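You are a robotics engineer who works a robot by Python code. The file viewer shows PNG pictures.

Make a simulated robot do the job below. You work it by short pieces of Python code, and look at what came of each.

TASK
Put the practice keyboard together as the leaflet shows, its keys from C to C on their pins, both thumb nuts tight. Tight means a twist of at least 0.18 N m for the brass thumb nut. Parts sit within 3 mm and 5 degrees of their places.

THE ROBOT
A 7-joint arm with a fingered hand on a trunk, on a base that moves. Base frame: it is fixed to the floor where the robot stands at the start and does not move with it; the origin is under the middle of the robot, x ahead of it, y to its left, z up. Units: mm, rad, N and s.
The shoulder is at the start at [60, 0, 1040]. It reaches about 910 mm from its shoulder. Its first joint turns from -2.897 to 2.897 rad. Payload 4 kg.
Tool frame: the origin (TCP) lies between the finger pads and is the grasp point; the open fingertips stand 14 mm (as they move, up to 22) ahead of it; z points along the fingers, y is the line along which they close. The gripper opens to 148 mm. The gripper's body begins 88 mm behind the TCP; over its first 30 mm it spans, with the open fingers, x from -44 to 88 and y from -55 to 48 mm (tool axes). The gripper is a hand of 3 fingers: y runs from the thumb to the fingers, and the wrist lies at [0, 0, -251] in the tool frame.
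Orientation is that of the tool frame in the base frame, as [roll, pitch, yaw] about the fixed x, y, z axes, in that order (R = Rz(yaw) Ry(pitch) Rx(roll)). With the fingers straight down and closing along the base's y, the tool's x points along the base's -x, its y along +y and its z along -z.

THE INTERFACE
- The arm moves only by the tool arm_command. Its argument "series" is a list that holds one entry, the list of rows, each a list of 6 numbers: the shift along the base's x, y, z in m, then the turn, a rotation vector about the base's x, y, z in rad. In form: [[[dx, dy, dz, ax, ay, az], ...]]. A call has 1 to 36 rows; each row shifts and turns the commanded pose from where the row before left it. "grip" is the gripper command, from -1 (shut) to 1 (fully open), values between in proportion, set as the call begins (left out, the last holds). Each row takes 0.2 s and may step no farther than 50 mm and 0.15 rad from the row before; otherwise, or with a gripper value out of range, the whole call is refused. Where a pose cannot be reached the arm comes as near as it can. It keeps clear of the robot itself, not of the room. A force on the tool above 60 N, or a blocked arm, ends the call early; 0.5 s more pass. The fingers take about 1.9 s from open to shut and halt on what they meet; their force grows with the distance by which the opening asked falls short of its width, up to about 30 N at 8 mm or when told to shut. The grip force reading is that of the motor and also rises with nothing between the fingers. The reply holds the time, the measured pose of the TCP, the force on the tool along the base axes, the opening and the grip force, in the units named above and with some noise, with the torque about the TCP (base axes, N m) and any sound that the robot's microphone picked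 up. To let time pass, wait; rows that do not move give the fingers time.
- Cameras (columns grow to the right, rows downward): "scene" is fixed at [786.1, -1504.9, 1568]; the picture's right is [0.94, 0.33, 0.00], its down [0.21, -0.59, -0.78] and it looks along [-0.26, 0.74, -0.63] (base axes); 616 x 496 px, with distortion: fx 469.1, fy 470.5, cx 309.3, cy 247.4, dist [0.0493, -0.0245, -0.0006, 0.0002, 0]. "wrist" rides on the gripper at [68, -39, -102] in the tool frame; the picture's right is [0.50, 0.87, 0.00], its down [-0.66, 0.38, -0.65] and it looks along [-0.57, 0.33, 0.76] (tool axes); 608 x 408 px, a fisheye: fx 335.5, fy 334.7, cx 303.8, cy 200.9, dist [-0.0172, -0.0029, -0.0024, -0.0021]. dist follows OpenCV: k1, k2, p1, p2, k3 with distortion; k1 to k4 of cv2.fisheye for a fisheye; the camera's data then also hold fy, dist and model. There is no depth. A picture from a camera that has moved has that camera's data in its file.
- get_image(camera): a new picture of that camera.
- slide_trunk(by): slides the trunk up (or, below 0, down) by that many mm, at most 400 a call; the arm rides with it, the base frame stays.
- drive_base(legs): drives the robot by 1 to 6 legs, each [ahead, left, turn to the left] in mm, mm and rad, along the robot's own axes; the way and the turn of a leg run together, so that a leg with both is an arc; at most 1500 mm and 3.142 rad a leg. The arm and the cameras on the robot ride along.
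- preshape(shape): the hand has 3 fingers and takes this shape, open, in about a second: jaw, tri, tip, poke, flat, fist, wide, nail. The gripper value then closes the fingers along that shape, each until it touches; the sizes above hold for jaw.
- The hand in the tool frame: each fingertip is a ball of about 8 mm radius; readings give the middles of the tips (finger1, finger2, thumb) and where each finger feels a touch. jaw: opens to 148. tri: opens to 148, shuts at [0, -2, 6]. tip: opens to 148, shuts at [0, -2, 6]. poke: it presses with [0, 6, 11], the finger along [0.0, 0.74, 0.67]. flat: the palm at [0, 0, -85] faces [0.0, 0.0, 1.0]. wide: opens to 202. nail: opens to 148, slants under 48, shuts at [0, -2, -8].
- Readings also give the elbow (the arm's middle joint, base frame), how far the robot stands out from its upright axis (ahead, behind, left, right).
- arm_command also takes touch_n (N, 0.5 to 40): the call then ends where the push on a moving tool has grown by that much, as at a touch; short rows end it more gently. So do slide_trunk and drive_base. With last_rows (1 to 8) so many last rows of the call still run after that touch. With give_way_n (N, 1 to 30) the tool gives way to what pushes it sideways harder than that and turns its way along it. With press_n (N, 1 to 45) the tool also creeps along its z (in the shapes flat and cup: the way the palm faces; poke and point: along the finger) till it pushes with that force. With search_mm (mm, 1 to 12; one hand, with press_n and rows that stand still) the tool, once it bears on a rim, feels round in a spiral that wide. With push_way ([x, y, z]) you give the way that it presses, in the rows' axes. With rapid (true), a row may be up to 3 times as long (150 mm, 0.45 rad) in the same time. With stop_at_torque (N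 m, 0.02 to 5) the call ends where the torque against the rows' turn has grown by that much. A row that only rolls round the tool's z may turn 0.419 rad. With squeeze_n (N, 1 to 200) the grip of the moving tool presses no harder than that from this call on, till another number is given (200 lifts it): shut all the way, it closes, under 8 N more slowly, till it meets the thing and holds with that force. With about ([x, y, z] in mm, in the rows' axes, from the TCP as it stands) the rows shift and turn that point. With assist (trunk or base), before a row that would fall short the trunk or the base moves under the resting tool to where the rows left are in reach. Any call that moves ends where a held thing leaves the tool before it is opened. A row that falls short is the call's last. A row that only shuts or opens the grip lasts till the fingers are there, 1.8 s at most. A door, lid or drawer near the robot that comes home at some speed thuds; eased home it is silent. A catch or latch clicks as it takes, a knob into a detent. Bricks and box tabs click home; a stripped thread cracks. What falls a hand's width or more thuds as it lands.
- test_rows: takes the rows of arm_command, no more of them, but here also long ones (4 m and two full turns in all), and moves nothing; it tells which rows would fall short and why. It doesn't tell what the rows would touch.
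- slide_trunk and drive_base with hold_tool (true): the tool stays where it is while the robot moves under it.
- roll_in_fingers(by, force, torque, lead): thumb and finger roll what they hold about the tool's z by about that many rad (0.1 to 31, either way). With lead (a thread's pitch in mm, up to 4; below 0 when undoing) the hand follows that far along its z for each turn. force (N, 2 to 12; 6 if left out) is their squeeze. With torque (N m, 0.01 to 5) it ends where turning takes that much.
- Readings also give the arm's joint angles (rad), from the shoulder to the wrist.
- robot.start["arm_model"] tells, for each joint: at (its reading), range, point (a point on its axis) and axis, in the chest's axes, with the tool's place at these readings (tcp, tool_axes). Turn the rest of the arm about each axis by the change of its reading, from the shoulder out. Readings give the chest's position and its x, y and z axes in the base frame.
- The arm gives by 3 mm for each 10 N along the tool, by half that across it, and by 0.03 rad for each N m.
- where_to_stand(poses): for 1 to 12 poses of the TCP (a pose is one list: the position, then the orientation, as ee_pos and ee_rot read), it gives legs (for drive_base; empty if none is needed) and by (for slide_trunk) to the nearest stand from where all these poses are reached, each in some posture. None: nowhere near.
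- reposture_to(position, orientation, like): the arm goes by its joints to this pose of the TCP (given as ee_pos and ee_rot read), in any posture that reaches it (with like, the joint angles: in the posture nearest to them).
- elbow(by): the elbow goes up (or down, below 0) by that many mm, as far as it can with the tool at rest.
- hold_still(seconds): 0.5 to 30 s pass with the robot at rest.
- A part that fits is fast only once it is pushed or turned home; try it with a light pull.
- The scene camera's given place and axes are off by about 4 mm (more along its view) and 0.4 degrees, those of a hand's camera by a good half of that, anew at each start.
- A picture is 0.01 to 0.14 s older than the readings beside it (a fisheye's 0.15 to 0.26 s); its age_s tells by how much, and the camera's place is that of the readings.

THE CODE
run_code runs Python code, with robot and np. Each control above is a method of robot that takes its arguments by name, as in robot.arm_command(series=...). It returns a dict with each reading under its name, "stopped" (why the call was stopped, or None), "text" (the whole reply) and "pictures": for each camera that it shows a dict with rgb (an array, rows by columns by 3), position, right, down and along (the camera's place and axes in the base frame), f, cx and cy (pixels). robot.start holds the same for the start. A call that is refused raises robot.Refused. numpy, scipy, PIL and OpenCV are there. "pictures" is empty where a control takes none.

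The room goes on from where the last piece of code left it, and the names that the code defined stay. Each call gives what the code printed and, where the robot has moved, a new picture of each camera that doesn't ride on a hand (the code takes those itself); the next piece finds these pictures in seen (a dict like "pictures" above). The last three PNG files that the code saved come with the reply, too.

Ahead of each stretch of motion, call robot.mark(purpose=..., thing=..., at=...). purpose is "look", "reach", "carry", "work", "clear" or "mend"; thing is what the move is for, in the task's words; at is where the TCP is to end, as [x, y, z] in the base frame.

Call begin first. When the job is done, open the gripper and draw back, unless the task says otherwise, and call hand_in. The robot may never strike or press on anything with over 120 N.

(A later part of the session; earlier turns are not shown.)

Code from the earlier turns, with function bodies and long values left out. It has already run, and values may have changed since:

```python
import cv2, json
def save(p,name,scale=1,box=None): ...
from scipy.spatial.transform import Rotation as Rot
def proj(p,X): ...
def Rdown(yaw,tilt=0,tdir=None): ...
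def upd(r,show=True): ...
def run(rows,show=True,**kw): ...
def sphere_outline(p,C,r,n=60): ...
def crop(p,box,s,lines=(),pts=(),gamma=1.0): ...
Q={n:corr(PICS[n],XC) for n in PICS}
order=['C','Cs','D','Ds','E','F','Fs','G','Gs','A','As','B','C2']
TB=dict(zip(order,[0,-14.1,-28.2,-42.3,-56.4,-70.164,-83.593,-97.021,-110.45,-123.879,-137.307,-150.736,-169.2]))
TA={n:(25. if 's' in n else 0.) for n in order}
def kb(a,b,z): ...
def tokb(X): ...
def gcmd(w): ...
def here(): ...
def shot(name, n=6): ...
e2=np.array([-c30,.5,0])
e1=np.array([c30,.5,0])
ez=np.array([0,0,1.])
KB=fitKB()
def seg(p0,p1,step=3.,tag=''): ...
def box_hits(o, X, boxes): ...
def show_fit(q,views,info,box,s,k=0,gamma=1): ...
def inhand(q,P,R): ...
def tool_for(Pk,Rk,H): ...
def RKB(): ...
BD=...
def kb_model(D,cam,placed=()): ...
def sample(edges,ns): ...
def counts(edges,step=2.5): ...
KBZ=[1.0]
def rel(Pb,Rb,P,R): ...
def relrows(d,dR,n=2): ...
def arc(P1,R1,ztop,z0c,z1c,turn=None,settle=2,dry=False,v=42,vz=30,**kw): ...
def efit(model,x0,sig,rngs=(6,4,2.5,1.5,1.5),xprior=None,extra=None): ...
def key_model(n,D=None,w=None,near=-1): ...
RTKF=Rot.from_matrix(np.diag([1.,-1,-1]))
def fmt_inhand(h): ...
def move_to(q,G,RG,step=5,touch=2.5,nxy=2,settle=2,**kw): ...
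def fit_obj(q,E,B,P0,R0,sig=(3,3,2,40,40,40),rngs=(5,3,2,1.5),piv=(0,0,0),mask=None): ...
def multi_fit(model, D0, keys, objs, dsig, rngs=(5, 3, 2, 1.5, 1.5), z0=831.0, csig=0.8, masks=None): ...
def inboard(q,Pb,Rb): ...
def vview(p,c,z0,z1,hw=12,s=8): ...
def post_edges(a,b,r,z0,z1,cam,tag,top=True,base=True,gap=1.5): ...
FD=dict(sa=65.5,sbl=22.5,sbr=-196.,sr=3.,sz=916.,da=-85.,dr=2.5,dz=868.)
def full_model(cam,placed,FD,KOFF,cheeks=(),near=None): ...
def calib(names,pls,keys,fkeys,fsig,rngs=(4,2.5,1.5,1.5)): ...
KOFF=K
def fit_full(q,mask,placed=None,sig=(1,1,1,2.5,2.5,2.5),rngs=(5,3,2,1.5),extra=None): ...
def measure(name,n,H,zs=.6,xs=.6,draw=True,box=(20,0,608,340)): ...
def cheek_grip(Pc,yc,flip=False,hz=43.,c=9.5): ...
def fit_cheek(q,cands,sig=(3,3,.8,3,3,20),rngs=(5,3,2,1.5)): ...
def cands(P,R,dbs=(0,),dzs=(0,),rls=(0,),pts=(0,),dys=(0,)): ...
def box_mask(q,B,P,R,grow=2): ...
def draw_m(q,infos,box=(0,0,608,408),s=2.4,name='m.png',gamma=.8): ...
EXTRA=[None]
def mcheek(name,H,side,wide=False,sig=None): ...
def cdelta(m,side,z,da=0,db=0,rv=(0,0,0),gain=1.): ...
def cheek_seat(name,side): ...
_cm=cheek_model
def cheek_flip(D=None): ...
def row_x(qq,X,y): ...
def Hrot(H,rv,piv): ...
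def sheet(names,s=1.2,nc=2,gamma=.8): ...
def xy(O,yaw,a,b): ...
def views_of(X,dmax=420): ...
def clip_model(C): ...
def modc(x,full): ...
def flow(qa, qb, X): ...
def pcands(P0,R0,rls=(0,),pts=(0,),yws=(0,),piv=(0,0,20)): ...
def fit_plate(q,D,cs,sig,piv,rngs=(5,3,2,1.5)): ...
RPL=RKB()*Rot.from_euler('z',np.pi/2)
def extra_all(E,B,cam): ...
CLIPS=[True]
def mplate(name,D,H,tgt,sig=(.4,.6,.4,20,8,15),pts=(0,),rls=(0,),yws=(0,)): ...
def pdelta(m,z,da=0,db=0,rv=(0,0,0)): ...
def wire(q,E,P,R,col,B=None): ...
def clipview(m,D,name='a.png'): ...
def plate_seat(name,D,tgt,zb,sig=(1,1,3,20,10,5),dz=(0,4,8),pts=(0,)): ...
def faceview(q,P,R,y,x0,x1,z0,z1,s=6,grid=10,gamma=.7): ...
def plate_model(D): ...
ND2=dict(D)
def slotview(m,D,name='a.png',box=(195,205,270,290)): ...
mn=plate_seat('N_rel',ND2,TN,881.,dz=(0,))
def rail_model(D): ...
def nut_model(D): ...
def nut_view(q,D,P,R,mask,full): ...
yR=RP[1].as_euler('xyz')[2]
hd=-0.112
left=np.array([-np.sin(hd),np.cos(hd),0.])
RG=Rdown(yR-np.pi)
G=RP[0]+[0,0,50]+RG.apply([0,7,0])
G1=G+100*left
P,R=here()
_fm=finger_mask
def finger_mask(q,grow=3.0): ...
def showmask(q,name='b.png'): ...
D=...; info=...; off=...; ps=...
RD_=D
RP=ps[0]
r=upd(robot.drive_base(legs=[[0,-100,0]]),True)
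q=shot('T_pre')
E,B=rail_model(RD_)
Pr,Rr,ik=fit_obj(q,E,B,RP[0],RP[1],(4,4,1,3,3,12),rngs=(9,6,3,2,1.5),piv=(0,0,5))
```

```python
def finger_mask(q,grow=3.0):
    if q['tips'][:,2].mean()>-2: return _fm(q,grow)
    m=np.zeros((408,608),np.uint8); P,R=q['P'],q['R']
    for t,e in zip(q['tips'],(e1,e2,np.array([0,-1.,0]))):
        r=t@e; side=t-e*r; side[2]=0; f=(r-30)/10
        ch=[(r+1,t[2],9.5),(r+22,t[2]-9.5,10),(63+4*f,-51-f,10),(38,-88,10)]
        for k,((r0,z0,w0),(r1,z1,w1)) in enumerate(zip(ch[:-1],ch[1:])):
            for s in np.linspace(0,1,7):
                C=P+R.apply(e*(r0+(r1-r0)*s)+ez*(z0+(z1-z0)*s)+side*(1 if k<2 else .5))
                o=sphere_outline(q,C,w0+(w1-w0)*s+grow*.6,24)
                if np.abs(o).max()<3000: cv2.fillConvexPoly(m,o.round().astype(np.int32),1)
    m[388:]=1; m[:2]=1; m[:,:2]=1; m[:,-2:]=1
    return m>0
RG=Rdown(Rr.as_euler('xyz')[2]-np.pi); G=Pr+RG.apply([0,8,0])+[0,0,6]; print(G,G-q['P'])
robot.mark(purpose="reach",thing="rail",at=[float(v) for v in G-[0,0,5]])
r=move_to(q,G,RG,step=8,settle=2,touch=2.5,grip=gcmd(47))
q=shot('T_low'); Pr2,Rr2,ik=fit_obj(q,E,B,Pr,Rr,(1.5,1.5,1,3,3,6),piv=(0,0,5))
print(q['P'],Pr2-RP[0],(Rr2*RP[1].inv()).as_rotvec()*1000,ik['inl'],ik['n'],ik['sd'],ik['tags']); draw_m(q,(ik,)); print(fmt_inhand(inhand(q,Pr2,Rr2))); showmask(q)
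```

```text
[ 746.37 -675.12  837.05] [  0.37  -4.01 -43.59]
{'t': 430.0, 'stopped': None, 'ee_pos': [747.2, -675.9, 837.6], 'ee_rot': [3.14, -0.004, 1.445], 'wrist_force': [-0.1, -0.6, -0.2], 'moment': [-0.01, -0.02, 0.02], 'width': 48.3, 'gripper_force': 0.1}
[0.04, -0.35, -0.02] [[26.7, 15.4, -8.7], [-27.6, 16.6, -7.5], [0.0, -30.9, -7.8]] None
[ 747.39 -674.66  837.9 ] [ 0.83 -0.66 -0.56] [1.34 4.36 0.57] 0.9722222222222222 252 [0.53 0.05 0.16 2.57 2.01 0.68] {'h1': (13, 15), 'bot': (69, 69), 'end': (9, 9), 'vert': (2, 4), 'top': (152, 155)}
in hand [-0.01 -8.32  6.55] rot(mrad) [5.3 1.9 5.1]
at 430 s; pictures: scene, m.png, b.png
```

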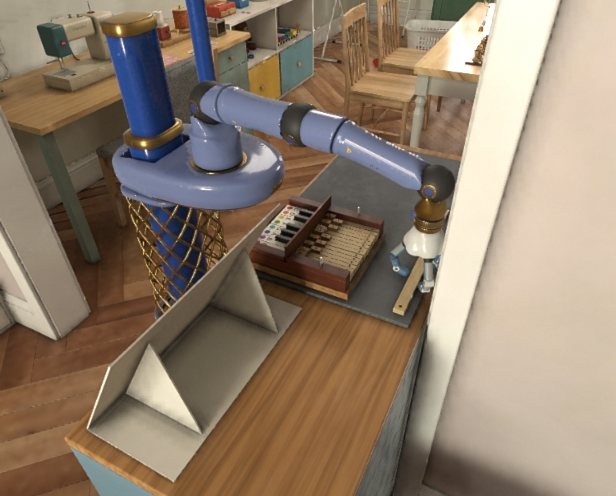

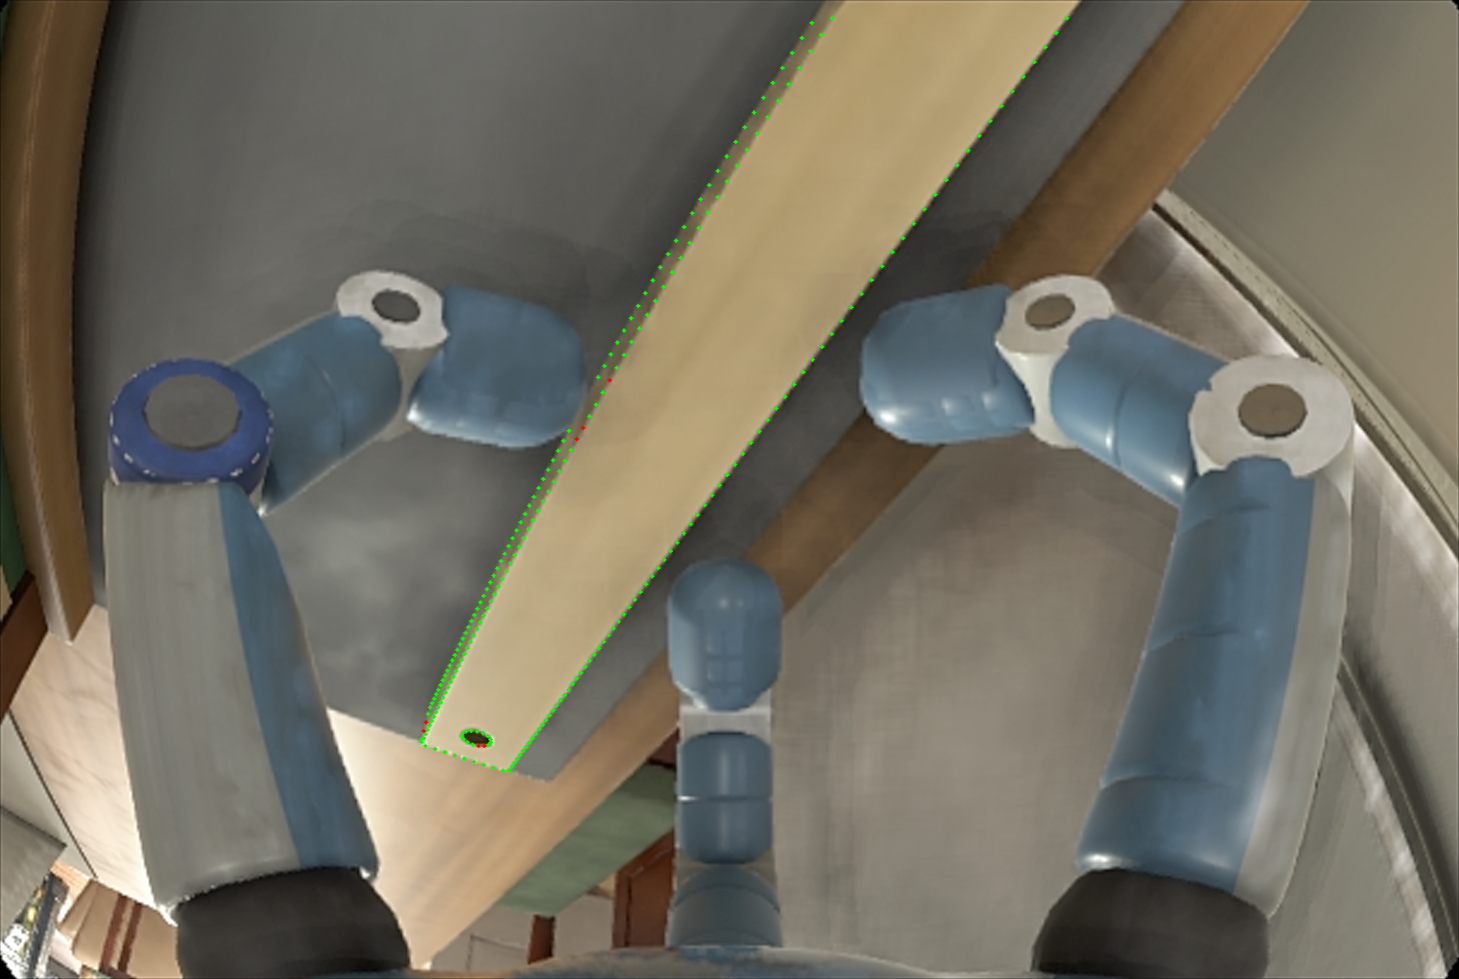

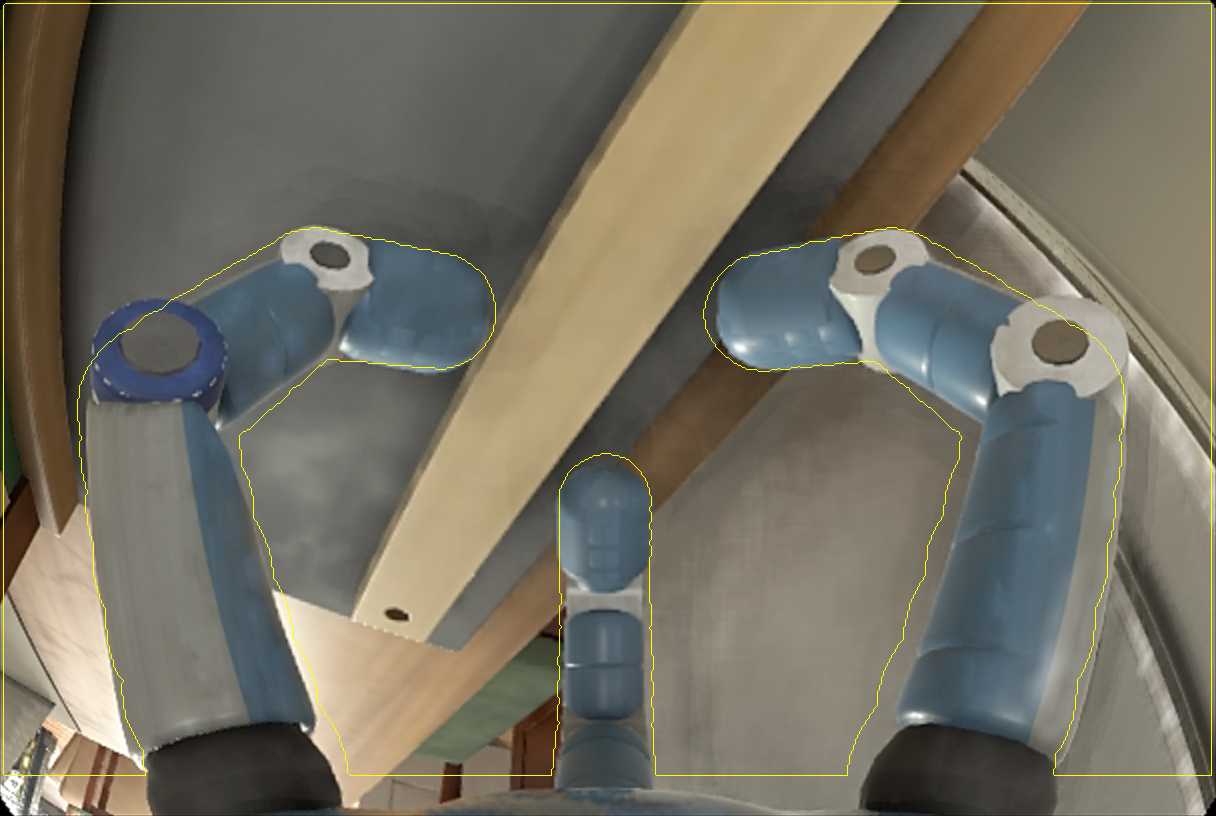

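```python
r=run([[0,0,-.003,0,0,0]]+[[0]*6]*6,press_n=3); print(r.get('mean force'),r['fingertips'],r.get('touch'))
q=shot('T_press'); Pr3,Rr3,ik=fit_obj(q,E,B,Pr2,Rr2,(1.5,1.5,1.5,3,3,6),piv=(0,0,5)); print(fmt_inhand(inhand(q,Pr3,Rr3)),ik['inl']); print(r['text'][-300:])
```

```text
{'t': 431.6, 'stopped': None, 'ee_pos': [745.9, -674.9, 828.4], 'ee_rot': [3.14, -0.004, 1.445], 'wrist_force': [0.2, 0.1, 1.5], 'moment': [0.0, 0.0, 0.0], 'width': 48.1, 'gripper_force': 0.0}
[-0.11, -0.04, 0.5] [[26.7, 15.4, -8.7], [-27.6, 16.6, -7.5], [0.0, -30.9, -7.8]] [[23.4, 14.3, -0.7], [-25.2, 12.2, -0.4], [-0.5, -29.8, 0.3]]
in hand [ 0.77 -7.83 -2.74] rot(mrad) [10.5  2.4  5.1] 0.9879032258064516
w a turn about the tool's z of: [3.142, -2.967]
trunk travel left (down, up): [-527.0, 63.0]
robot x, y, heading: [67.3, -449.9, -0.111]
stands out: [751.0, 319.0, 310.0, 285.0]
chest position: [65.6, -453.6, 1092.1]
chest axes: [[0.9936, -0.1128, 0.0], [0.1128, 0.9936, -0.0001], [0.0, 0.0001, 1.0]]
at 432 s; pictures: scene
```

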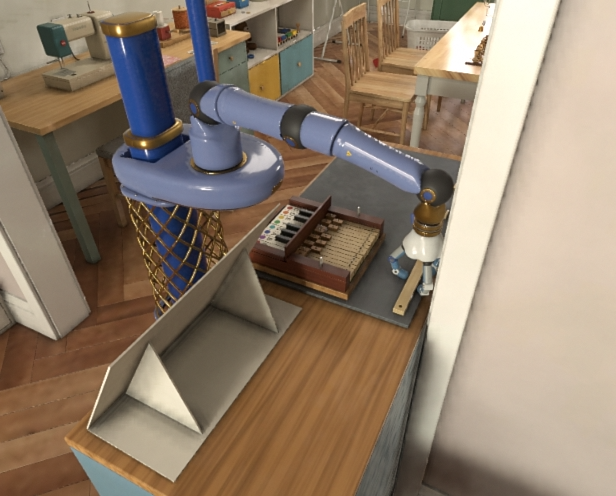

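```python
r=run([[0]*6]*6,press_n=3,grip=-1,squeeze_n=10); print(r.get('mean force'),r['fingertips'],r.get('touch'))
q=shot('T_grip'); 
def fit_rail(q,cs,sig,rngs=(6,4,2.5,1.5)):
    E,B=rail_model(RD_); return max((fit_obj(q,E,B,P0,R0,sig,rngs,piv=(0,0,5)) for P0,R0 in cs),key=lambda t:t[2]['score'])
cs=[(P_+Rr3.apply([0,dy,0]),R_) for dy in (0,3) for P_,R_ in pcands(Pr3,Rr3,(0,),(0,),(-.04,-.02,0,.02,.04),piv=(0,0,5))]
P,R,ik=fit_rail(q,cs,(2,4,2,60,10,40)); HT=inhand(q,P,R); print(fmt_inhand(HT),ik['inl'],ik['n'],P-Pr3,(R*Rr3.inv()).as_rotvec()*1000); draw_m(q,(ik,))
```

```text
{'t': 433.3, 'stopped': None, 'ee_pos': [747.5, -674.4, 827.6], 'ee_rot': [3.14, -0.002, 1.445], 'wrist_force': [-0.8, -0.5, 2.4], 'moment': [-0.01, -0.02, 0.01], 'width': 31.9, 'gripper_force': 10.9}
[0.35, -0.52, 2.75] [[19.3, 12.1, -10.3], [-15.7, 9.7, -8.6], [-0.3, -26.8, -8.7]] [[19.6, 3.8, -10.1], [-13.5, 4.8, -4.0], [-0.1, -20.8, -7.4]]
in hand [ 1.16 -8.32 -3.18] rot(mrad) [20.3  0.4 -6.6] 0.982532751091703 229 [-0.13  0.35 -0.11] [  0.15  10.76 -12.02]
at 433 s; pictures: scene, m.png
```

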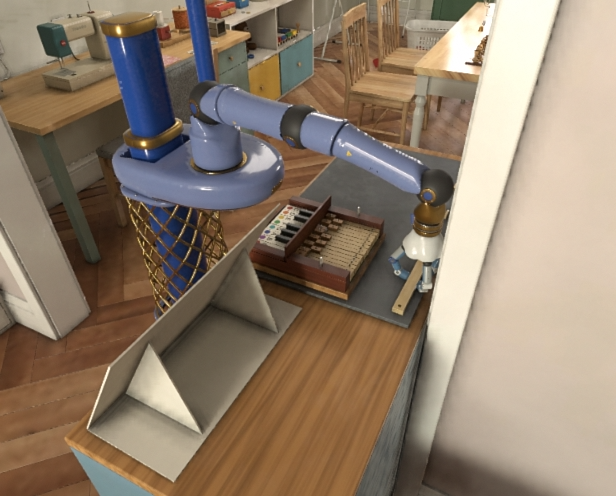

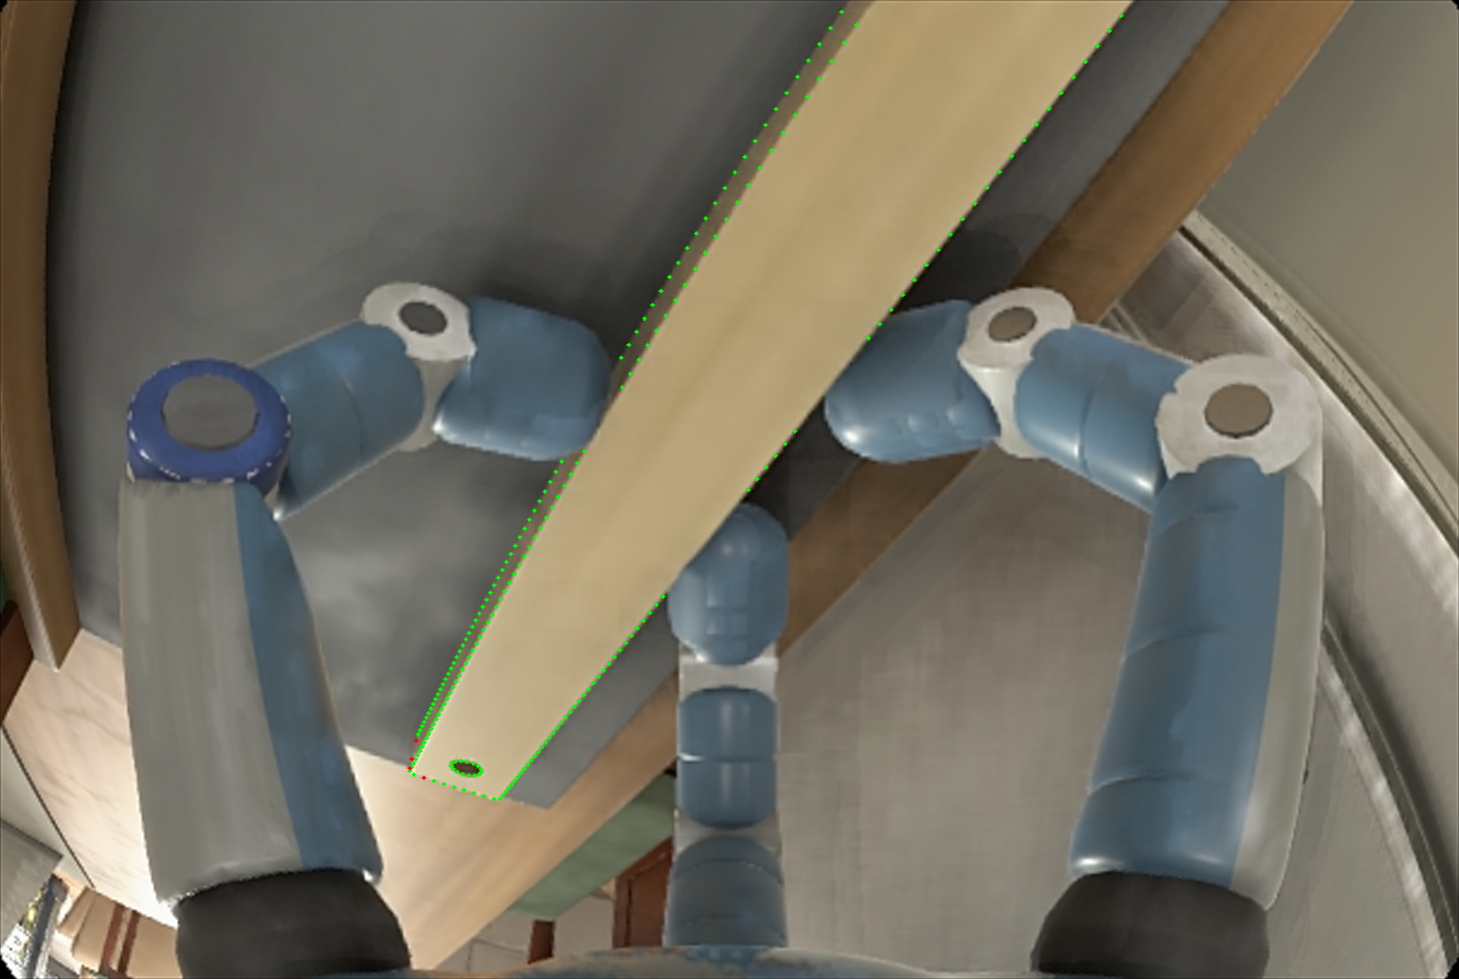

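```python
TR=(FD['sa'],(FD['sbl']+FD['sbr'])/2)
robot.mark(purpose="carry",thing="rail",at=[float(v) for v in kb(TR[0]+8,TR[1],892)])
r=run([[0,0,.004,0,0,0],[0,0,.008,0,0,0],[0,0,.008,0,0,0]]+[[0]*6]*4); print(r.get('mean force'),r['fingertips'],r.get('touch'))
q=shot('T_lift'); P0=q['P']+q['R'].apply(HT[0]); R0=q['R']*HT[1]
P,R,ik=fit_rail(q,pcands(P0,R0,(-.1,0,.1),(-.03,0,.03),(-.02,0,.02),piv=(0,0,5)),(1,2,2,100,30,30)); HT=inhand(q,P,R); print(fmt_inhand(HT),ik['inl'],ik['n'],ik['sd']); draw_m(q,(ik,))
```

```text
{'t': 435.1, 'stopped': None, 'ee_pos': [746.0, -675.2, 846.8], 'ee_rot': [3.14, -0.004, 1.445], 'wrist_force': [0.2, 0.6, -1.4], 'moment': [0.0, -0.02, 0.01], 'width': 26.0, 'gripper_force': 9.7}
[-0.16, 0.08, -0.47] [[16.1, 11.0, -10.7], [-12.3, 10.3, -8.7], [0.1, -24.7, -7.9]] [[14.3, 3.7, -7.5], [-10.6, 4.4, -5.6], [-1.5, -20.3, -6.8]]
in hand [ 1.23 -7.85 -2.83] rot(mrad) [ 52.1  19.6 -19.2] 0.9823008849557522 226 [0.56 0.06 0.14 3.88 2.09 0.92]
at 435 s; pictures: scene, m.png
```

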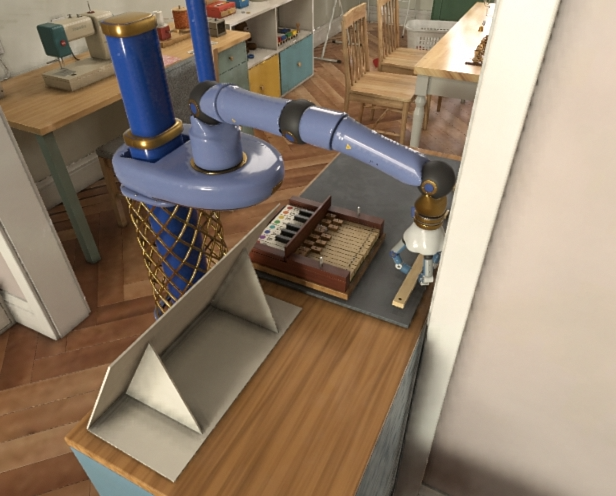

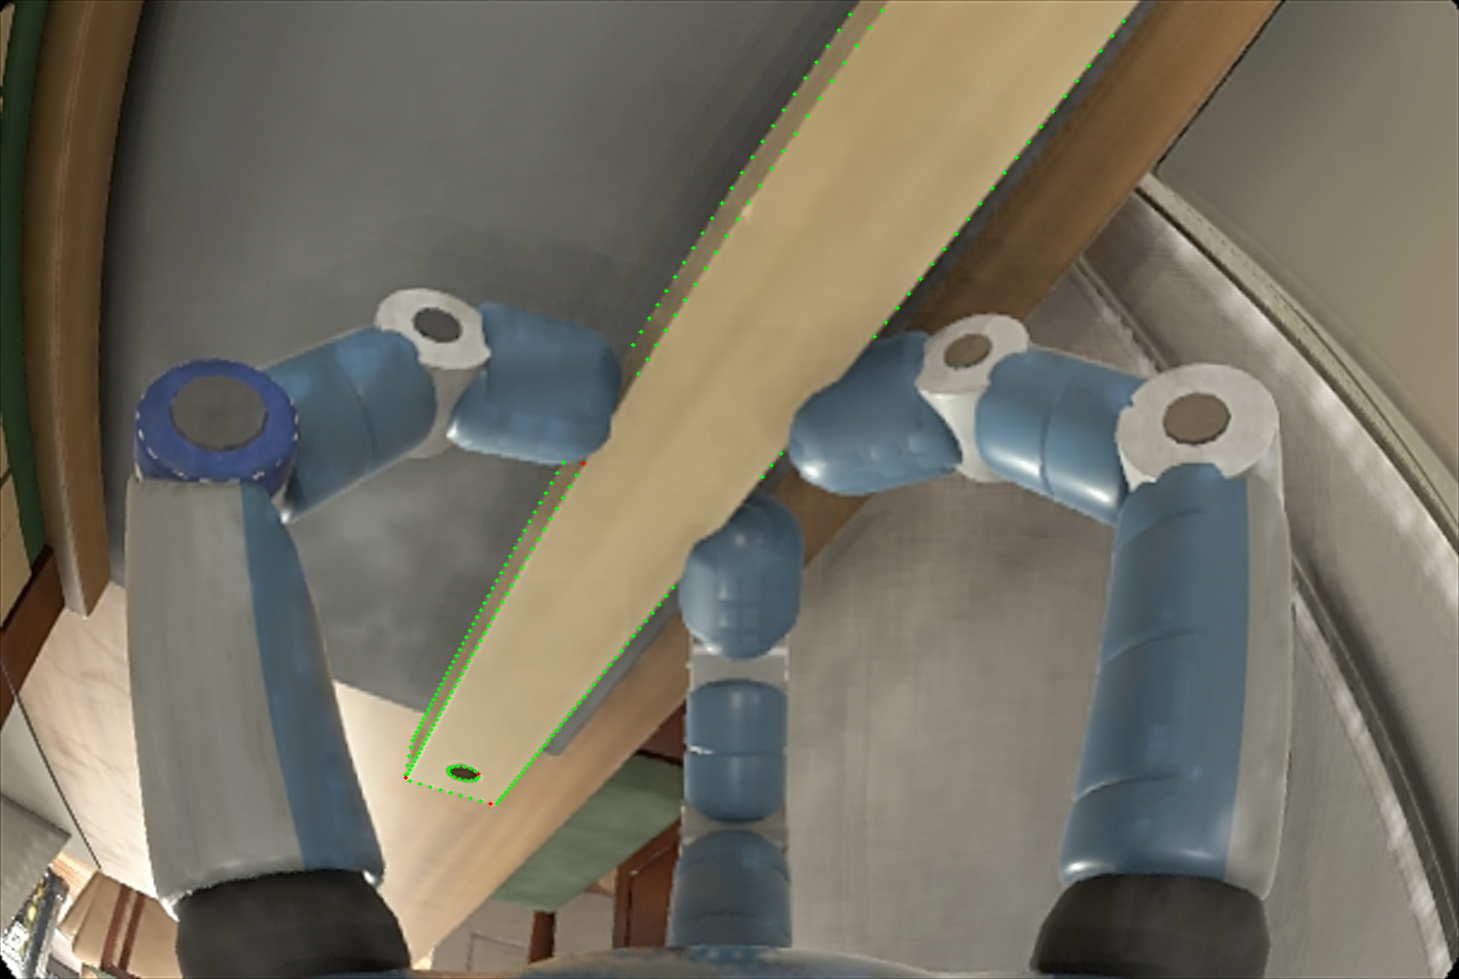

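```python
Pt,Rt=tool_for(kb(TR[0],TR[1],924+KBZ[0]),RPL,HT); print(Pt,Rt.as_euler('xyz'))
r=arc(Pt,Rt,Pt[2]+6,895,Pt[2]+3,settle=5,v=34)
def mrail(name,H,sig=(.6,1,1,40,20,20),pts=(0,),rls=(0,),yws=(0,)):
    q=shot(name) if name not in Q else Q[name]; P0=q['P']+q['R'].apply(H[0]); R0=q['R']*H[1]
    P,R,ik=fit_rail(q,pcands(P0,R0,rls,pts,yws,(0,0,5)),sig,rngs=(4,2.5,1.5))
    H2=inhand(q,P,R); Pb,Rb,ib=fit_full(q,finger_mask(q)|box_mask(q,rail_model(RD_)[1],P,R),extra=EXTRA[0],sig=(1.5,1.5,1,2.5,2.5,2.5))
    p,r=rel(Pb,Rb,P,R); l=109.
    print(fmt_inhand(H2),'inl %.2f/%d'%(ik['inl'],ik['n']),'sd',np.round(ik['sd'],2),'board %.2f/%d'%(ib['inl'],ib['n']),ib['x'],ib['sd'])
    eL=p+r.apply([l,0,0])-[TR[0],TR[1]+l,0]; eR=p+r.apply([-l,0,0])-[TR[0],TR[1]-l,0]
    print(' left hole',eL,'right hole',eR,'rot(a,b,z)',(r*Rot.from_euler('z',-np.pi/2)).as_rotvec()*1000); draw_m(q,(ik,ib))
    return dict(q=q,H=H2,P=P,R=R,Pb=Pb,Rb=Rb,p=p,r=r,ik=ik,ib=ib,eL=eL,eR=eR,tgt=TR)
_ex=extra_all
def extra_all2(E,B,cam):
    E,B=_ex(E,B,cam); return E,B+[((-22.5,-205,881),(-15.5,32,923.5)),((-144,-179,849),(-138,5.5,874.5))]
EXTRA[0]=extra_all2; CLIPS[0]=False
m=mrail('T_hov',HT,pts=(-.02,0,.02),rls=(-.05,0,.05),yws=(-.02,0,.02))
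```

```text
[ 562.97 -661.66  922.86] [ 3.09 -0.02  1.47]
{'t': 438.6, 'stopped': None, 'ee_pos': [562.9, -660.6, 924.9], 'ee_rot': [3.094, -0.017, 1.476], 'wrist_force': [-0.1, 0.0, -0.5], 'moment': [0.0, -0.02, -0.02], 'width': 25.5, 'gripper_force': 9.6}
rows 17 err [0.32 1.83 1.16] [-2.5  5.2  6.6] j [0.787, 0.625, 0.607, 1.752, -0.417, 0.857, -0.024] tips [[15.6, 10.4, -11.2], [-11.3, 10.0, -11.4], [0.1, -24.7, -7.9]] [[14.5, 3.4, -8.7], [-9.4, 3.7, -8.5], [0.4, -19.8, -9.2]]
in hand [ 1.06 -7.24 -2.97] rot(mrad) [ 4.8 30.7 -2.8] inl 0.95/222 sd [0.47 0.07 0.18 4.93 2.22 0.8 ] board 0.61/174 [ 1.14  0.28  0.75  0.03  0.58 -0.05] [0.31 0.28 0.19 2.01 1.51 1.44]
 left hole [ -2.73   1.2  923.06] right hole [  2.09   1.28 926.2 ] rot(a,b,z) [-13.91 -43.28  22.44]
at 439 s; pictures: scene, m.png
```

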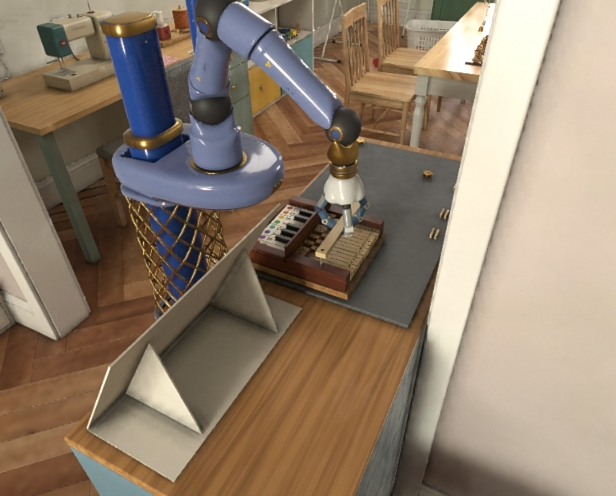

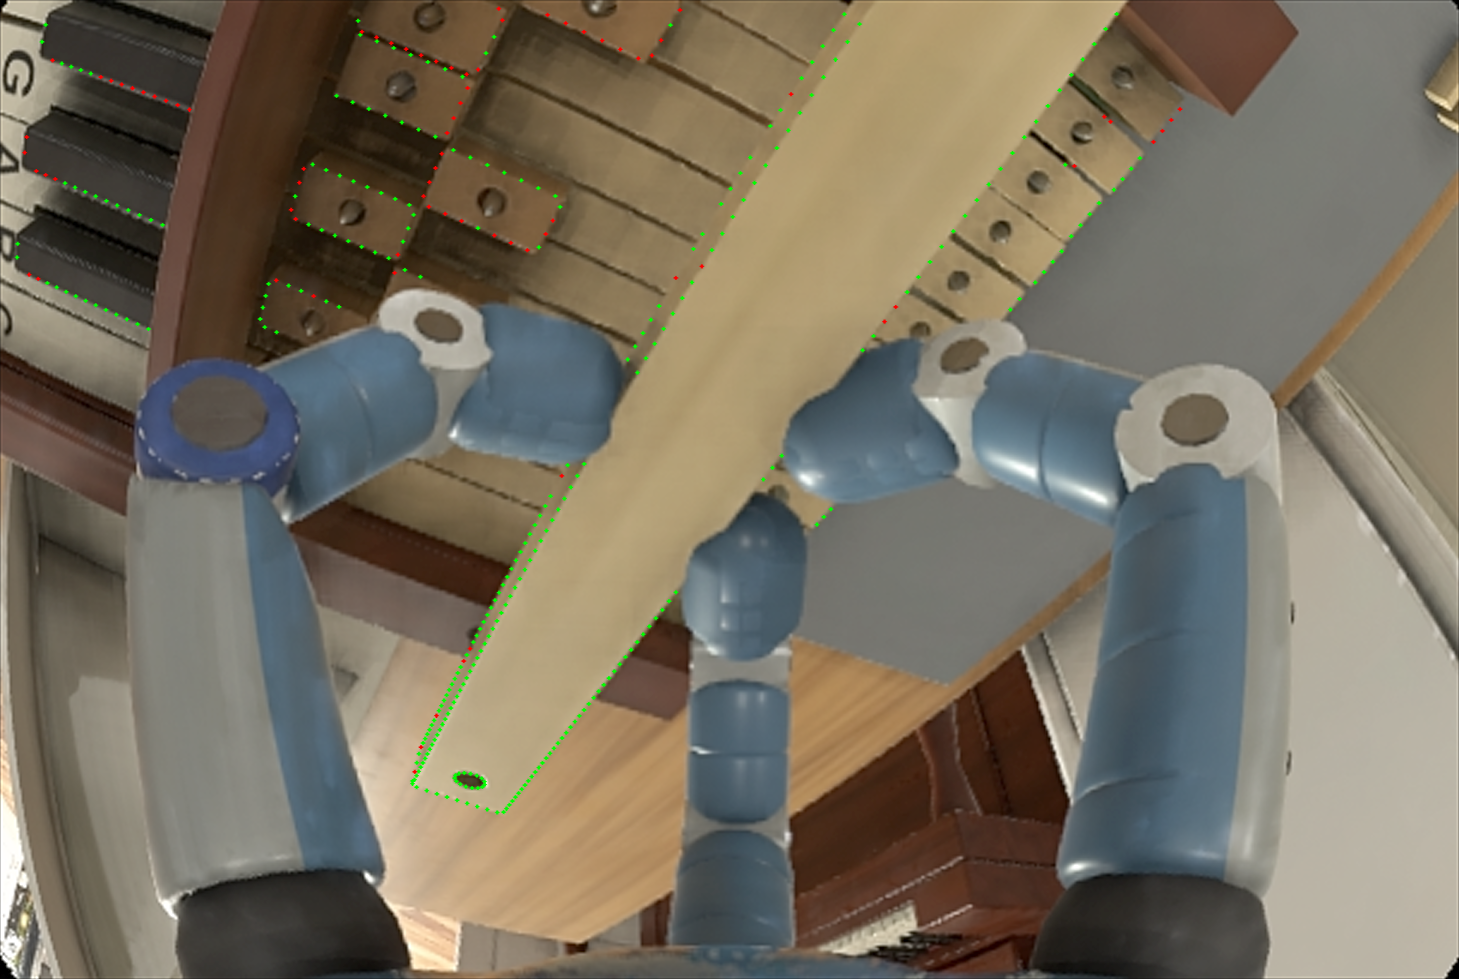

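```python
OWN=order+['cl','cr','sl','sr','nb']
def own_edges(cam,has):
    out={}; B=list(kb_model(BD,cam,order)[1][:2])
    for n in order:
        Ek,Bk=key_model(n,near=1 if cam[1]>TB[n] else -1); out[n]=[e for e in Ek if e[3] not in('tail','mid','bot','plate','h1','h2','head')]
        for lo,hi in Bk: B.append((tuple(np.array(lo)+[TA[n],TB[n],860]),tuple(np.array(hi)+[TA[n],TB[n],860])))
    for sd in 'lr':
        o=np.array([FD['sa'],FD['sb'+sd],849.3])
        if 'c'+sd in has:
            out['c'+sd]=[e for e in _cm(None)[0] if e[3] in('top','end','vb')]
            for lo,hi in _cm(None)[1]: B.append((tuple(np.array(lo)+o),tuple(np.array(hi)+o)))
        c=cam-[o[0],o[1],0]; out['s'+sd]=post_edges(0,0,2.95,901,916.2,c,'stud',base=False,gap=1.5)[:2]+post_edges(0,0,2.45,901,916.2,c,'stud',base=False)[2:]
    if 'nb' in has:
        l,t,h=118.2,2.75,41.7; out['nb']=[seg((s*t,-l,h),(s*t,l,h)) for s in(-1,1)]+[seg((-t,s*l,h),(t,s*l,h)) for s in(-1,1)]+[seg((u*t,s*l,13),(u*t,s*l,h)) for s in(-1,1) for u in(-1,1)]
        B.append(((-19-t,-86.7-l,881),(-19+t,-86.7+l,881+h)))
    if 'slip' in has: B.append(((-144,-179,849),(-138,5.5,874.5)))
    return out,B
ORG={n:np.array([TA[n],TB[n],860.]) for n in order}
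ORG.update(cl=np.array([FD['sa'],FD['sbl'],849.3]),cr=np.array([FD['sa'],FD['sbr'],849.3]),sl=np.array([FD['sa'],FD['sbl'],0]),sr=np.array([FD['sa'],FD['sbr'],0]),nb=np.array([-19.,-86.7,881]))
MAP={n:np.r_[KOFF[n],0] for n in order}; MAP.update({n:np.zeros(4) for n in OWN[13:]})   # da, db, yaw(mrad), dz
def own_pts(cam,has):
    out,B=own_edges(cam,has); X=[];T=[];O=[]
    for n,E in out.items():
        x,t,I=sample(E,counts(E,1.2 if n in('sl','sr') else 3)); X.append(x);T.append(t);O.append(np.full(len(x),OWN.index(n)))
    return np.vstack(X),np.vstack(T),np.concatenate(O),B
ORGA=np.array([ORG[n] for n in OWN])
def place(X,O,M):
    m=M[O]; y=m[:,2]/1000
    return ORGA[O]+np.c_[X[:,0]-y*X[:,1]+m[:,0],X[:,1]+y*X[:,0]+m[:,1],X[:,2]+m[:,3]]
def bpose(q,y):
    c=q['position']; Rv=Rot.from_rotvec(y[3:]/1000); return c+Rv.apply(np.r_[KB[:2],KBZ[0]]+RKB().apply([0,0,860])-c)+y[:3],Rv*RKB()
def prep(name,has,mask,B2=()):
    q=Q[name]; cam=tokb(q['position'])-[0,0,KBZ[0]]; X,T,O,B=own_pts(cam,has); Xb=place(X,O,np.array([MAP[n] for n in OWN]))
    vis=~box_hits(cam,Xb,[(np.array(lo)+1.0,np.array(hi)-1.0) for lo,hi in list(B)+list(B2)])
    uv=proj(q,np.r_[KB[:2],KBZ[0]]+RKB().apply(Xb)); vis&=(uv[:,0]>0)&(uv[:,0]<608)&(uv[:,1]>0)&(uv[:,1]<408)&((Xb-cam)@RKB().inv().apply(q['along'])>0)
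    return dict(q=q,X=X[vis],T=RKB().apply(T[vis]),O=O[vis],mask=mask)
def held_mask(n,H,B): q=Q[n]; return finger_mask(q)|box_mask(q,B,q['P']+q['R'].apply(H[0]),q['R']*H[1])
ALL=('cl','cr','nb','slip')
VW=[prep('N_up',ALL,finger_mask(Q['N_up'])),prep('N_rel',ALL,finger_mask(Q['N_rel'])),prep('N_s1',('cl','cr','slip'),held_mask('N_s1',(np.array([-2,-1.2,40.1]),RTKF*Rot.from_rotvec([-.028,.004,.02]) if False else mn['q']['R'].inv()*mn['R']),plate_model(ND2)[1])),
    prep('S_up',('cl','cr','slip'),finger_mask(Q['S_up'])),prep('R_rel',('cl','cr'),finger_mask(Q['R_rel'])),prep('L_rel',('cl',),finger_mask(Q['L_rel'])),prep('C2_rel',(),finger_mask(Q['C2_rel'])),
    prep('T_hov',ALL,held_mask('T_hov',m['H'],rail_model(RD_)[1]))]
VN=['N_up','N_rel','N_s1','S_up','R_rel','L_rel','C2_rel','T_hov']
M0=np.array([MAP[n] for n in OWN]); sigM=np.array([[.4,.4,4,.15]]*13+[[.8,.8,4,1]]*2+[[.7,.7,.01,1]]*2+[[1,1.2,5,1]])
x0=np.r_[M0.ravel(),np.zeros(6*len(VW))]; nm=M0.size
for i,v in enumerate(VW):
    Pb,Rb,ib=fit_full(v['q'],v['mask'],extra=extra_all2 if VN[i] in('N_up','N_rel','T_hov') else _ex,sig=(1.5,1.5,1,2.5,2.5,2.5)); x0[nm+6*i:nm+6*i+6]=ib['x']
xp=np.r_[M0.ravel(),np.tile([.4,0,.6,0,0,0],len(VW))]
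def modb(x,full):
    M=x[:nm].reshape(-1,4); out=[]
    for i,v in enumerate(VW):
        P,R=bpose(v['q'],x[nm+6*i:nm+6*i+6]); out.append((v['q'],P+R.apply(place(v['X'],v['O'],M)-[0,0,860]),v['T'],np.ones(len(v['X']),bool),v['mask'],v['O']))
    return out
import time; t0=time.time()
xb,ib=efit(modb,x0,np.r_[sigM.ravel(),np.tile([1.2,1.2,1,2.5,2.5,2.5],len(VW))],(2.5,1.5,1.5),xprior=xp); ib['views']=modb(xb,True)
print(time.time()-t0,ib['inl'],ib['n']); M=xb[:nm].reshape(-1,4); SDM=ib['sd'][:nm].reshape(-1,4)
for i,n in enumerate(OWN): print(n,M[i],SDM[i] if i>=13 else '')
for i,n in enumerate(VN): o=ib['ob'][i]; print(n,xb[nm+6*i:nm+6*i+6],'%.2f'%np.mean(abs(ib['rr'][i][o[2]])<.5),o[2].sum())
save(show_fit(Q['N_up'],ib['views'],ib,(0,0,608,408),2.4,k=0,gamma=.8),'a.png'); save(show_fit(Q['T_hov'],ib['views'],ib,(0,0,608,408),2.4,k=7,gamma=.8),'b.png')
```

```text
25.923661947250366 0.849470312884947 4059
C [-0.73 -0.31  7.21 -0.05] 
Cs [ 0.09 -0.51  9.61 -0.03] 
D [-0.66 -0.47  0.89 -0.01] 
Ds [-0.1   0.08 -2.26  0.06] 
E [-0.25 -0.21  6.43 -0.01] 
F [ 0.2  -0.09  0.95  0.04] 
Fs [-0.5   0.04 -3.42 -0.16] 
G [ 0.06 -0.08 10.71  0.04] 
Gs [ -0.77  -0.11 -10.52   0.  ] 
A [-0.88 -0.4   1.6   0.03] 
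As [-0.78 -0.15 -6.2   0.01] 
B [-0.2  -0.24  2.18 -0.  ] 
C2 [-0.86 -0.49  2.53  0.08] 
cl [ 0.17 -0.23  0.5  -0.68] [0.28 0.13 0.96 0.25]
cr [-1.12  0.17 -2.22 -0.41] [0.24 0.16 1.31 0.15]
sl [-0.09 -0.11  0.    0.15] [0.39 0.17 0.01 0.39]
sr [-0.44  0.35 -0.    0.56] [0.16 0.15 0.01 0.31]
nb [ 0.06  1.48 -5.79  0.96] [0.12 0.6  0.87 0.17]
N_up [ 0.78 -0.61  0.07  0.08  0.66 -0.88] 0.82 873
N_rel [ 1.08 -0.32  0.1  -0.23  0.51 -1.49] 0.86 708
N_s1 [ 0.44 -0.26  1.6  -0.84  0.61  0.3 ] 0.91 532
S_up [ 0.16 -0.05  0.12 -0.22 -0.65 -0.66] 0.84 523
R_rel [-0.39 -0.64  0.47  0.79 -0.42  1.92] 0.86 439
L_rel [ 0.14  0.33  0.81 -1.66 -1.61 -0.62] 0.89 364
C2_rel [ 0.21 -0.36  0.91 -1.28  0.85  2.9 ] 0.80 320
T_hov [ 0.82  0.29  0.84  0.03 -0.23  0.09] 0.81 300
at 439 s; pictures: a.png, b.png
```

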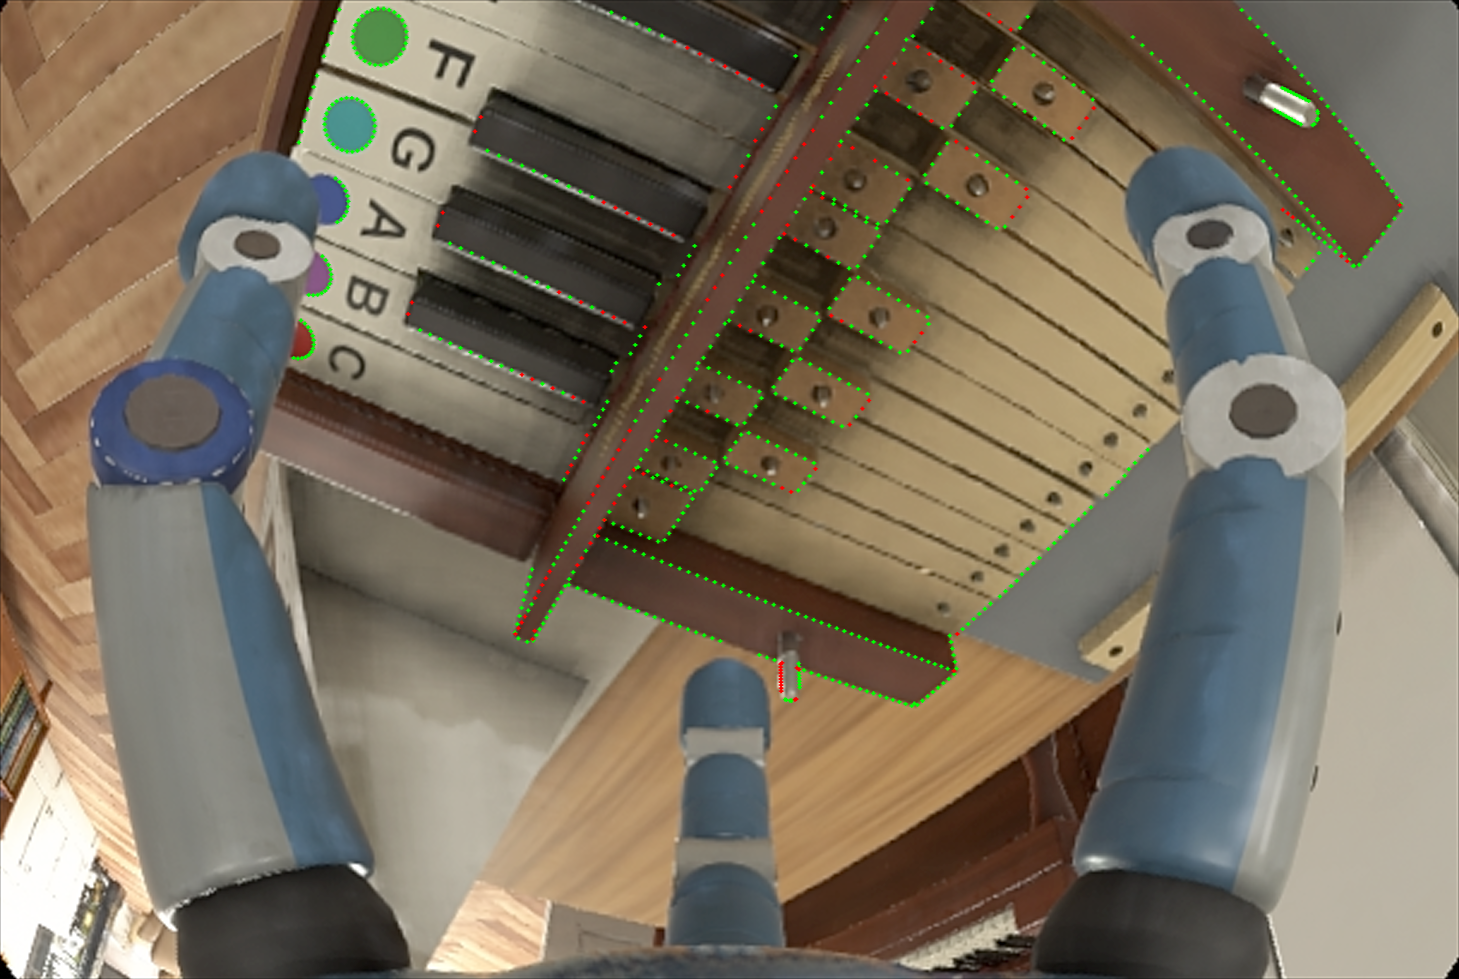

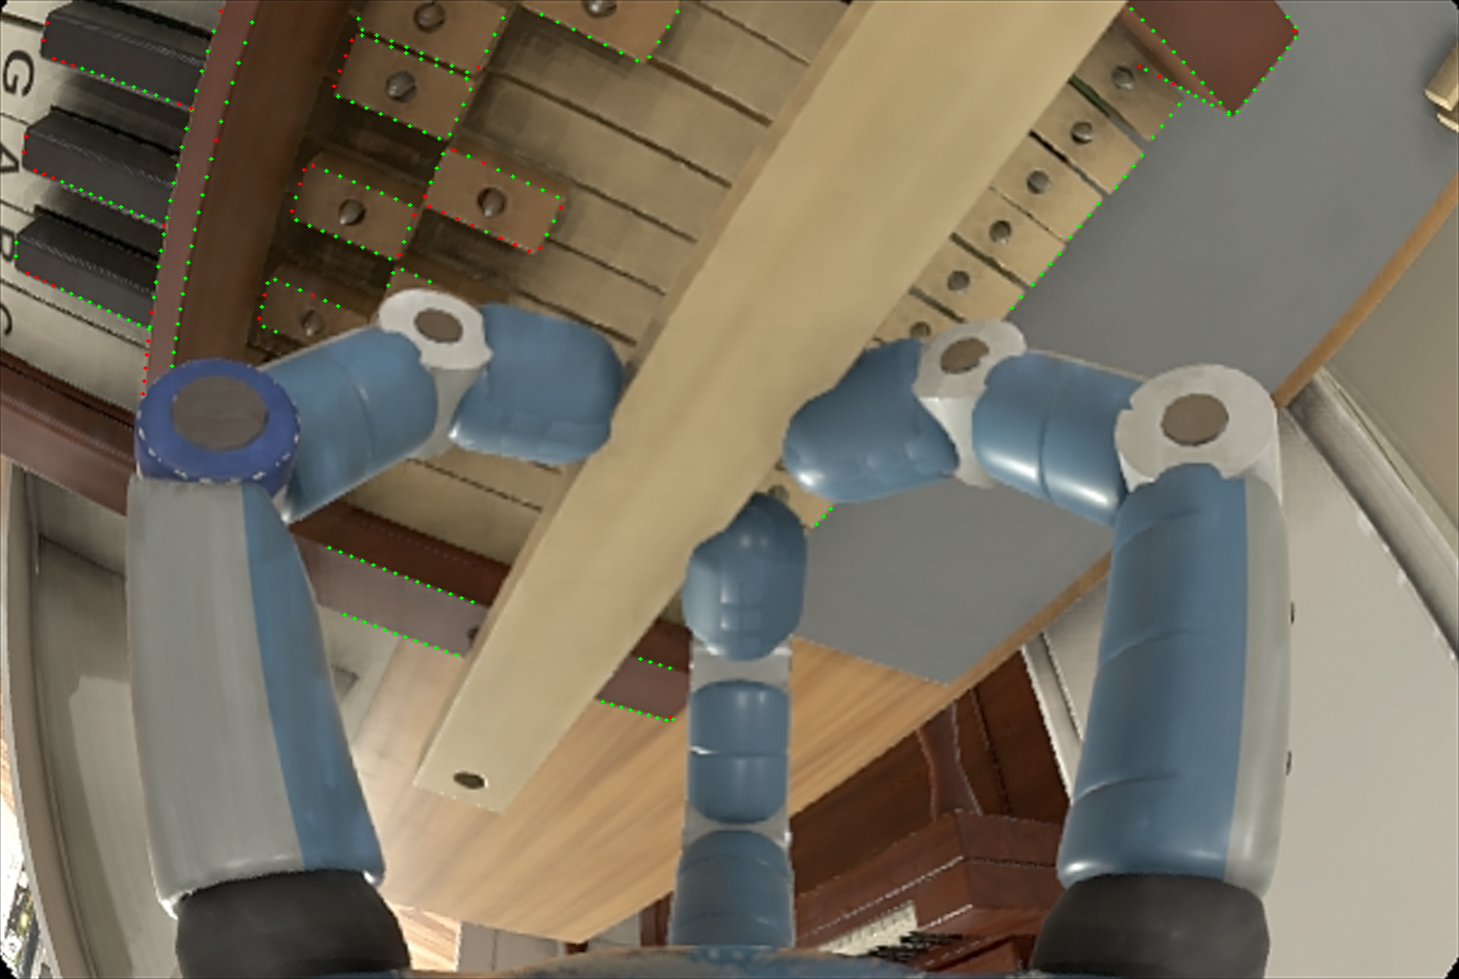

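```python
for i,n in enumerate(OWN): MAP[n]=M[i].copy()
MAP['sr'][0]=-.65; MA=np.array([MAP[n] for n in OWN])
SL=ORG['sl'][:2]+MAP['sl'][:2]; SR=ORG['sr'][:2]+MAP['sr'][:2]; TR=tuple((SL+SR)/2); YR=-np.arctan2(SL[0]-SR[0],SL[1]-SR[1]); print(SL,SR,TR,YR)
def fit_map(name,mask,B2=(),sig=(1.5,1.5,1.2,2.5,2.5,2.5)):
    v=prep(name,ALL,mask,B2); Xb=place(v['X'],v['O'],MA)-[0,0,860]; q=v['q']
    def mod(y,full):
        P,R=bpose(q,y); return [(q,P+R.apply(Xb),v['T'],np.ones(len(Xb),bool),mask,v['O'])]
    best=None
    for y0 in ([.6,0,.6,0,0,0],[-.8,0,.6,0,0,0],[.6,1.2,.6,0,0,0],[.6,-1.2,.6,0,0,0]):
        x,info=efit(mod,np.array(y0,float),sig,(4,2.5,1.5,1.5),xprior=[.4,0,.6,0,0,0])
        if best is None or info['inl']>best[1]['inl']+.01: best=(x,info)
    x,info=best; info['views']=mod(x,True); info['x']=x; return (*bpose(q,x),info)
def mrail(name,H,sig=(.6,1,1,40,20,20),pts=(0,),rls=(0,),yws=(0,)):
    q=shot(name) if name not in Q else Q[name]; P0=q['P']+q['R'].apply(H[0]); R0=q['R']*H[1]
    P,R,ik=fit_rail(q,pcands(P0,R0,rls,pts,yws,(0,0,5)),sig,rngs=(4,2.5,1.5))
    H2=inhand(q,P,R); Pb,Rb,ib=fit_map(name,finger_mask(q)|box_mask(q,rail_model(RD_)[1],P,R))
    p,r=rel(Pb,Rb,P,R); l=109.
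    print(fmt_inhand(H2),'inl %.2f/%d'%(ik['inl'],ik['n']),'sd',np.round(ik['sd'],2),'board %.2f/%d'%(ib['inl'],ib['n']),ib['x'],ib['sd'])
    eL=p+r.apply([l,0,0])-[*SL,0]; eR=p+r.apply([-l,0,0])-[*SR,0]
    print(' left hole',eL,'right hole',eR,'rot(a,b,z)',(r*Rot.from_euler('z',-np.pi/2-YR)).as_rotvec()*1000); draw_m(q,(ik,ib))
    return dict(q=q,H=H2,P=P,R=R,Pb=Pb,Rb=Rb,p=p,r=r,ik=ik,ib=ib,eL=eL,eR=eR,tgt=TR)
m=mrail('T_hov2',m['H'])
d,dR=pdelta(m,919.3,rv=(0,0,YR)); print(d,dR.as_rotvec())
r=run(relrows(d,dR,3)+[[0]*6]*5,touch_n=3); print(r.get('mean force'),r['fingertips'],r['touch'])
m=mrail('T_s1',m['H'])
```

```text
[65.53 22.18] [  64.97 -195.38] (np.float64(65.24632154747022), np.float64(-86.59973112092997)) -0.002574288897218954
in hand [ 0.95 -7.23 -2.94] rot(mrad) [ 4.8 30.4 -2.7] inl 0.95/222 sd [0.47 0.06 0.18 4.92 2.24 0.79] board 0.82/298 [ 0.83  0.28  0.84  0.06 -0.19  0.06] [0.2  0.11 0.1  0.75 1.15 0.62]
 left hole [ -2.4    1.22 922.93] right hole [  2.97   0.84 926.04] rot(a,b,z) [-13.86 -42.5   24.97]
[-0.56 -1.11 -5.51] [ 0.02  0.04 -0.02]
{'t': 440.4, 'stopped': None, 'ee_pos': [561.8, -662.1, 918.9], 'ee_rot': [3.132, -0.026, 1.453], 'wrist_force': [-0.1, -0.9, -0.8], 'moment': [-0.02, -0.02, -0.03], 'width': 25.6, 'gripper_force': 10.4}
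[-0.08, -0.18, -0.58] [[15.6, 10.4, -11.2], [-10.8, 9.8, -9.3], [0.1, -24.7, -7.9]] [[13.7, 4.1, -9.6], [-9.9, 4.7, -9.2], [-0.5, -19.8, -7.9]]
in hand [ 1.07 -7.5  -2.76] rot(mrad) [15.2 25.2 12.9] inl 0.90/224 sd [0.48 0.06 0.17 4.67 2.18 0.74] board 0.80/295 [ 0.12  0.44  0.81 -0.64  0.99  1.21] [0.2  0.11 0.09 0.73 1.12 0.59]
 left hole [ -1.65  -0.6  919.33] right hole [  1.92  -1.02 919.07] rot(a,b,z) [ 1.16  5.52 16.39]
at 440 s; pictures: scene, m.png
```

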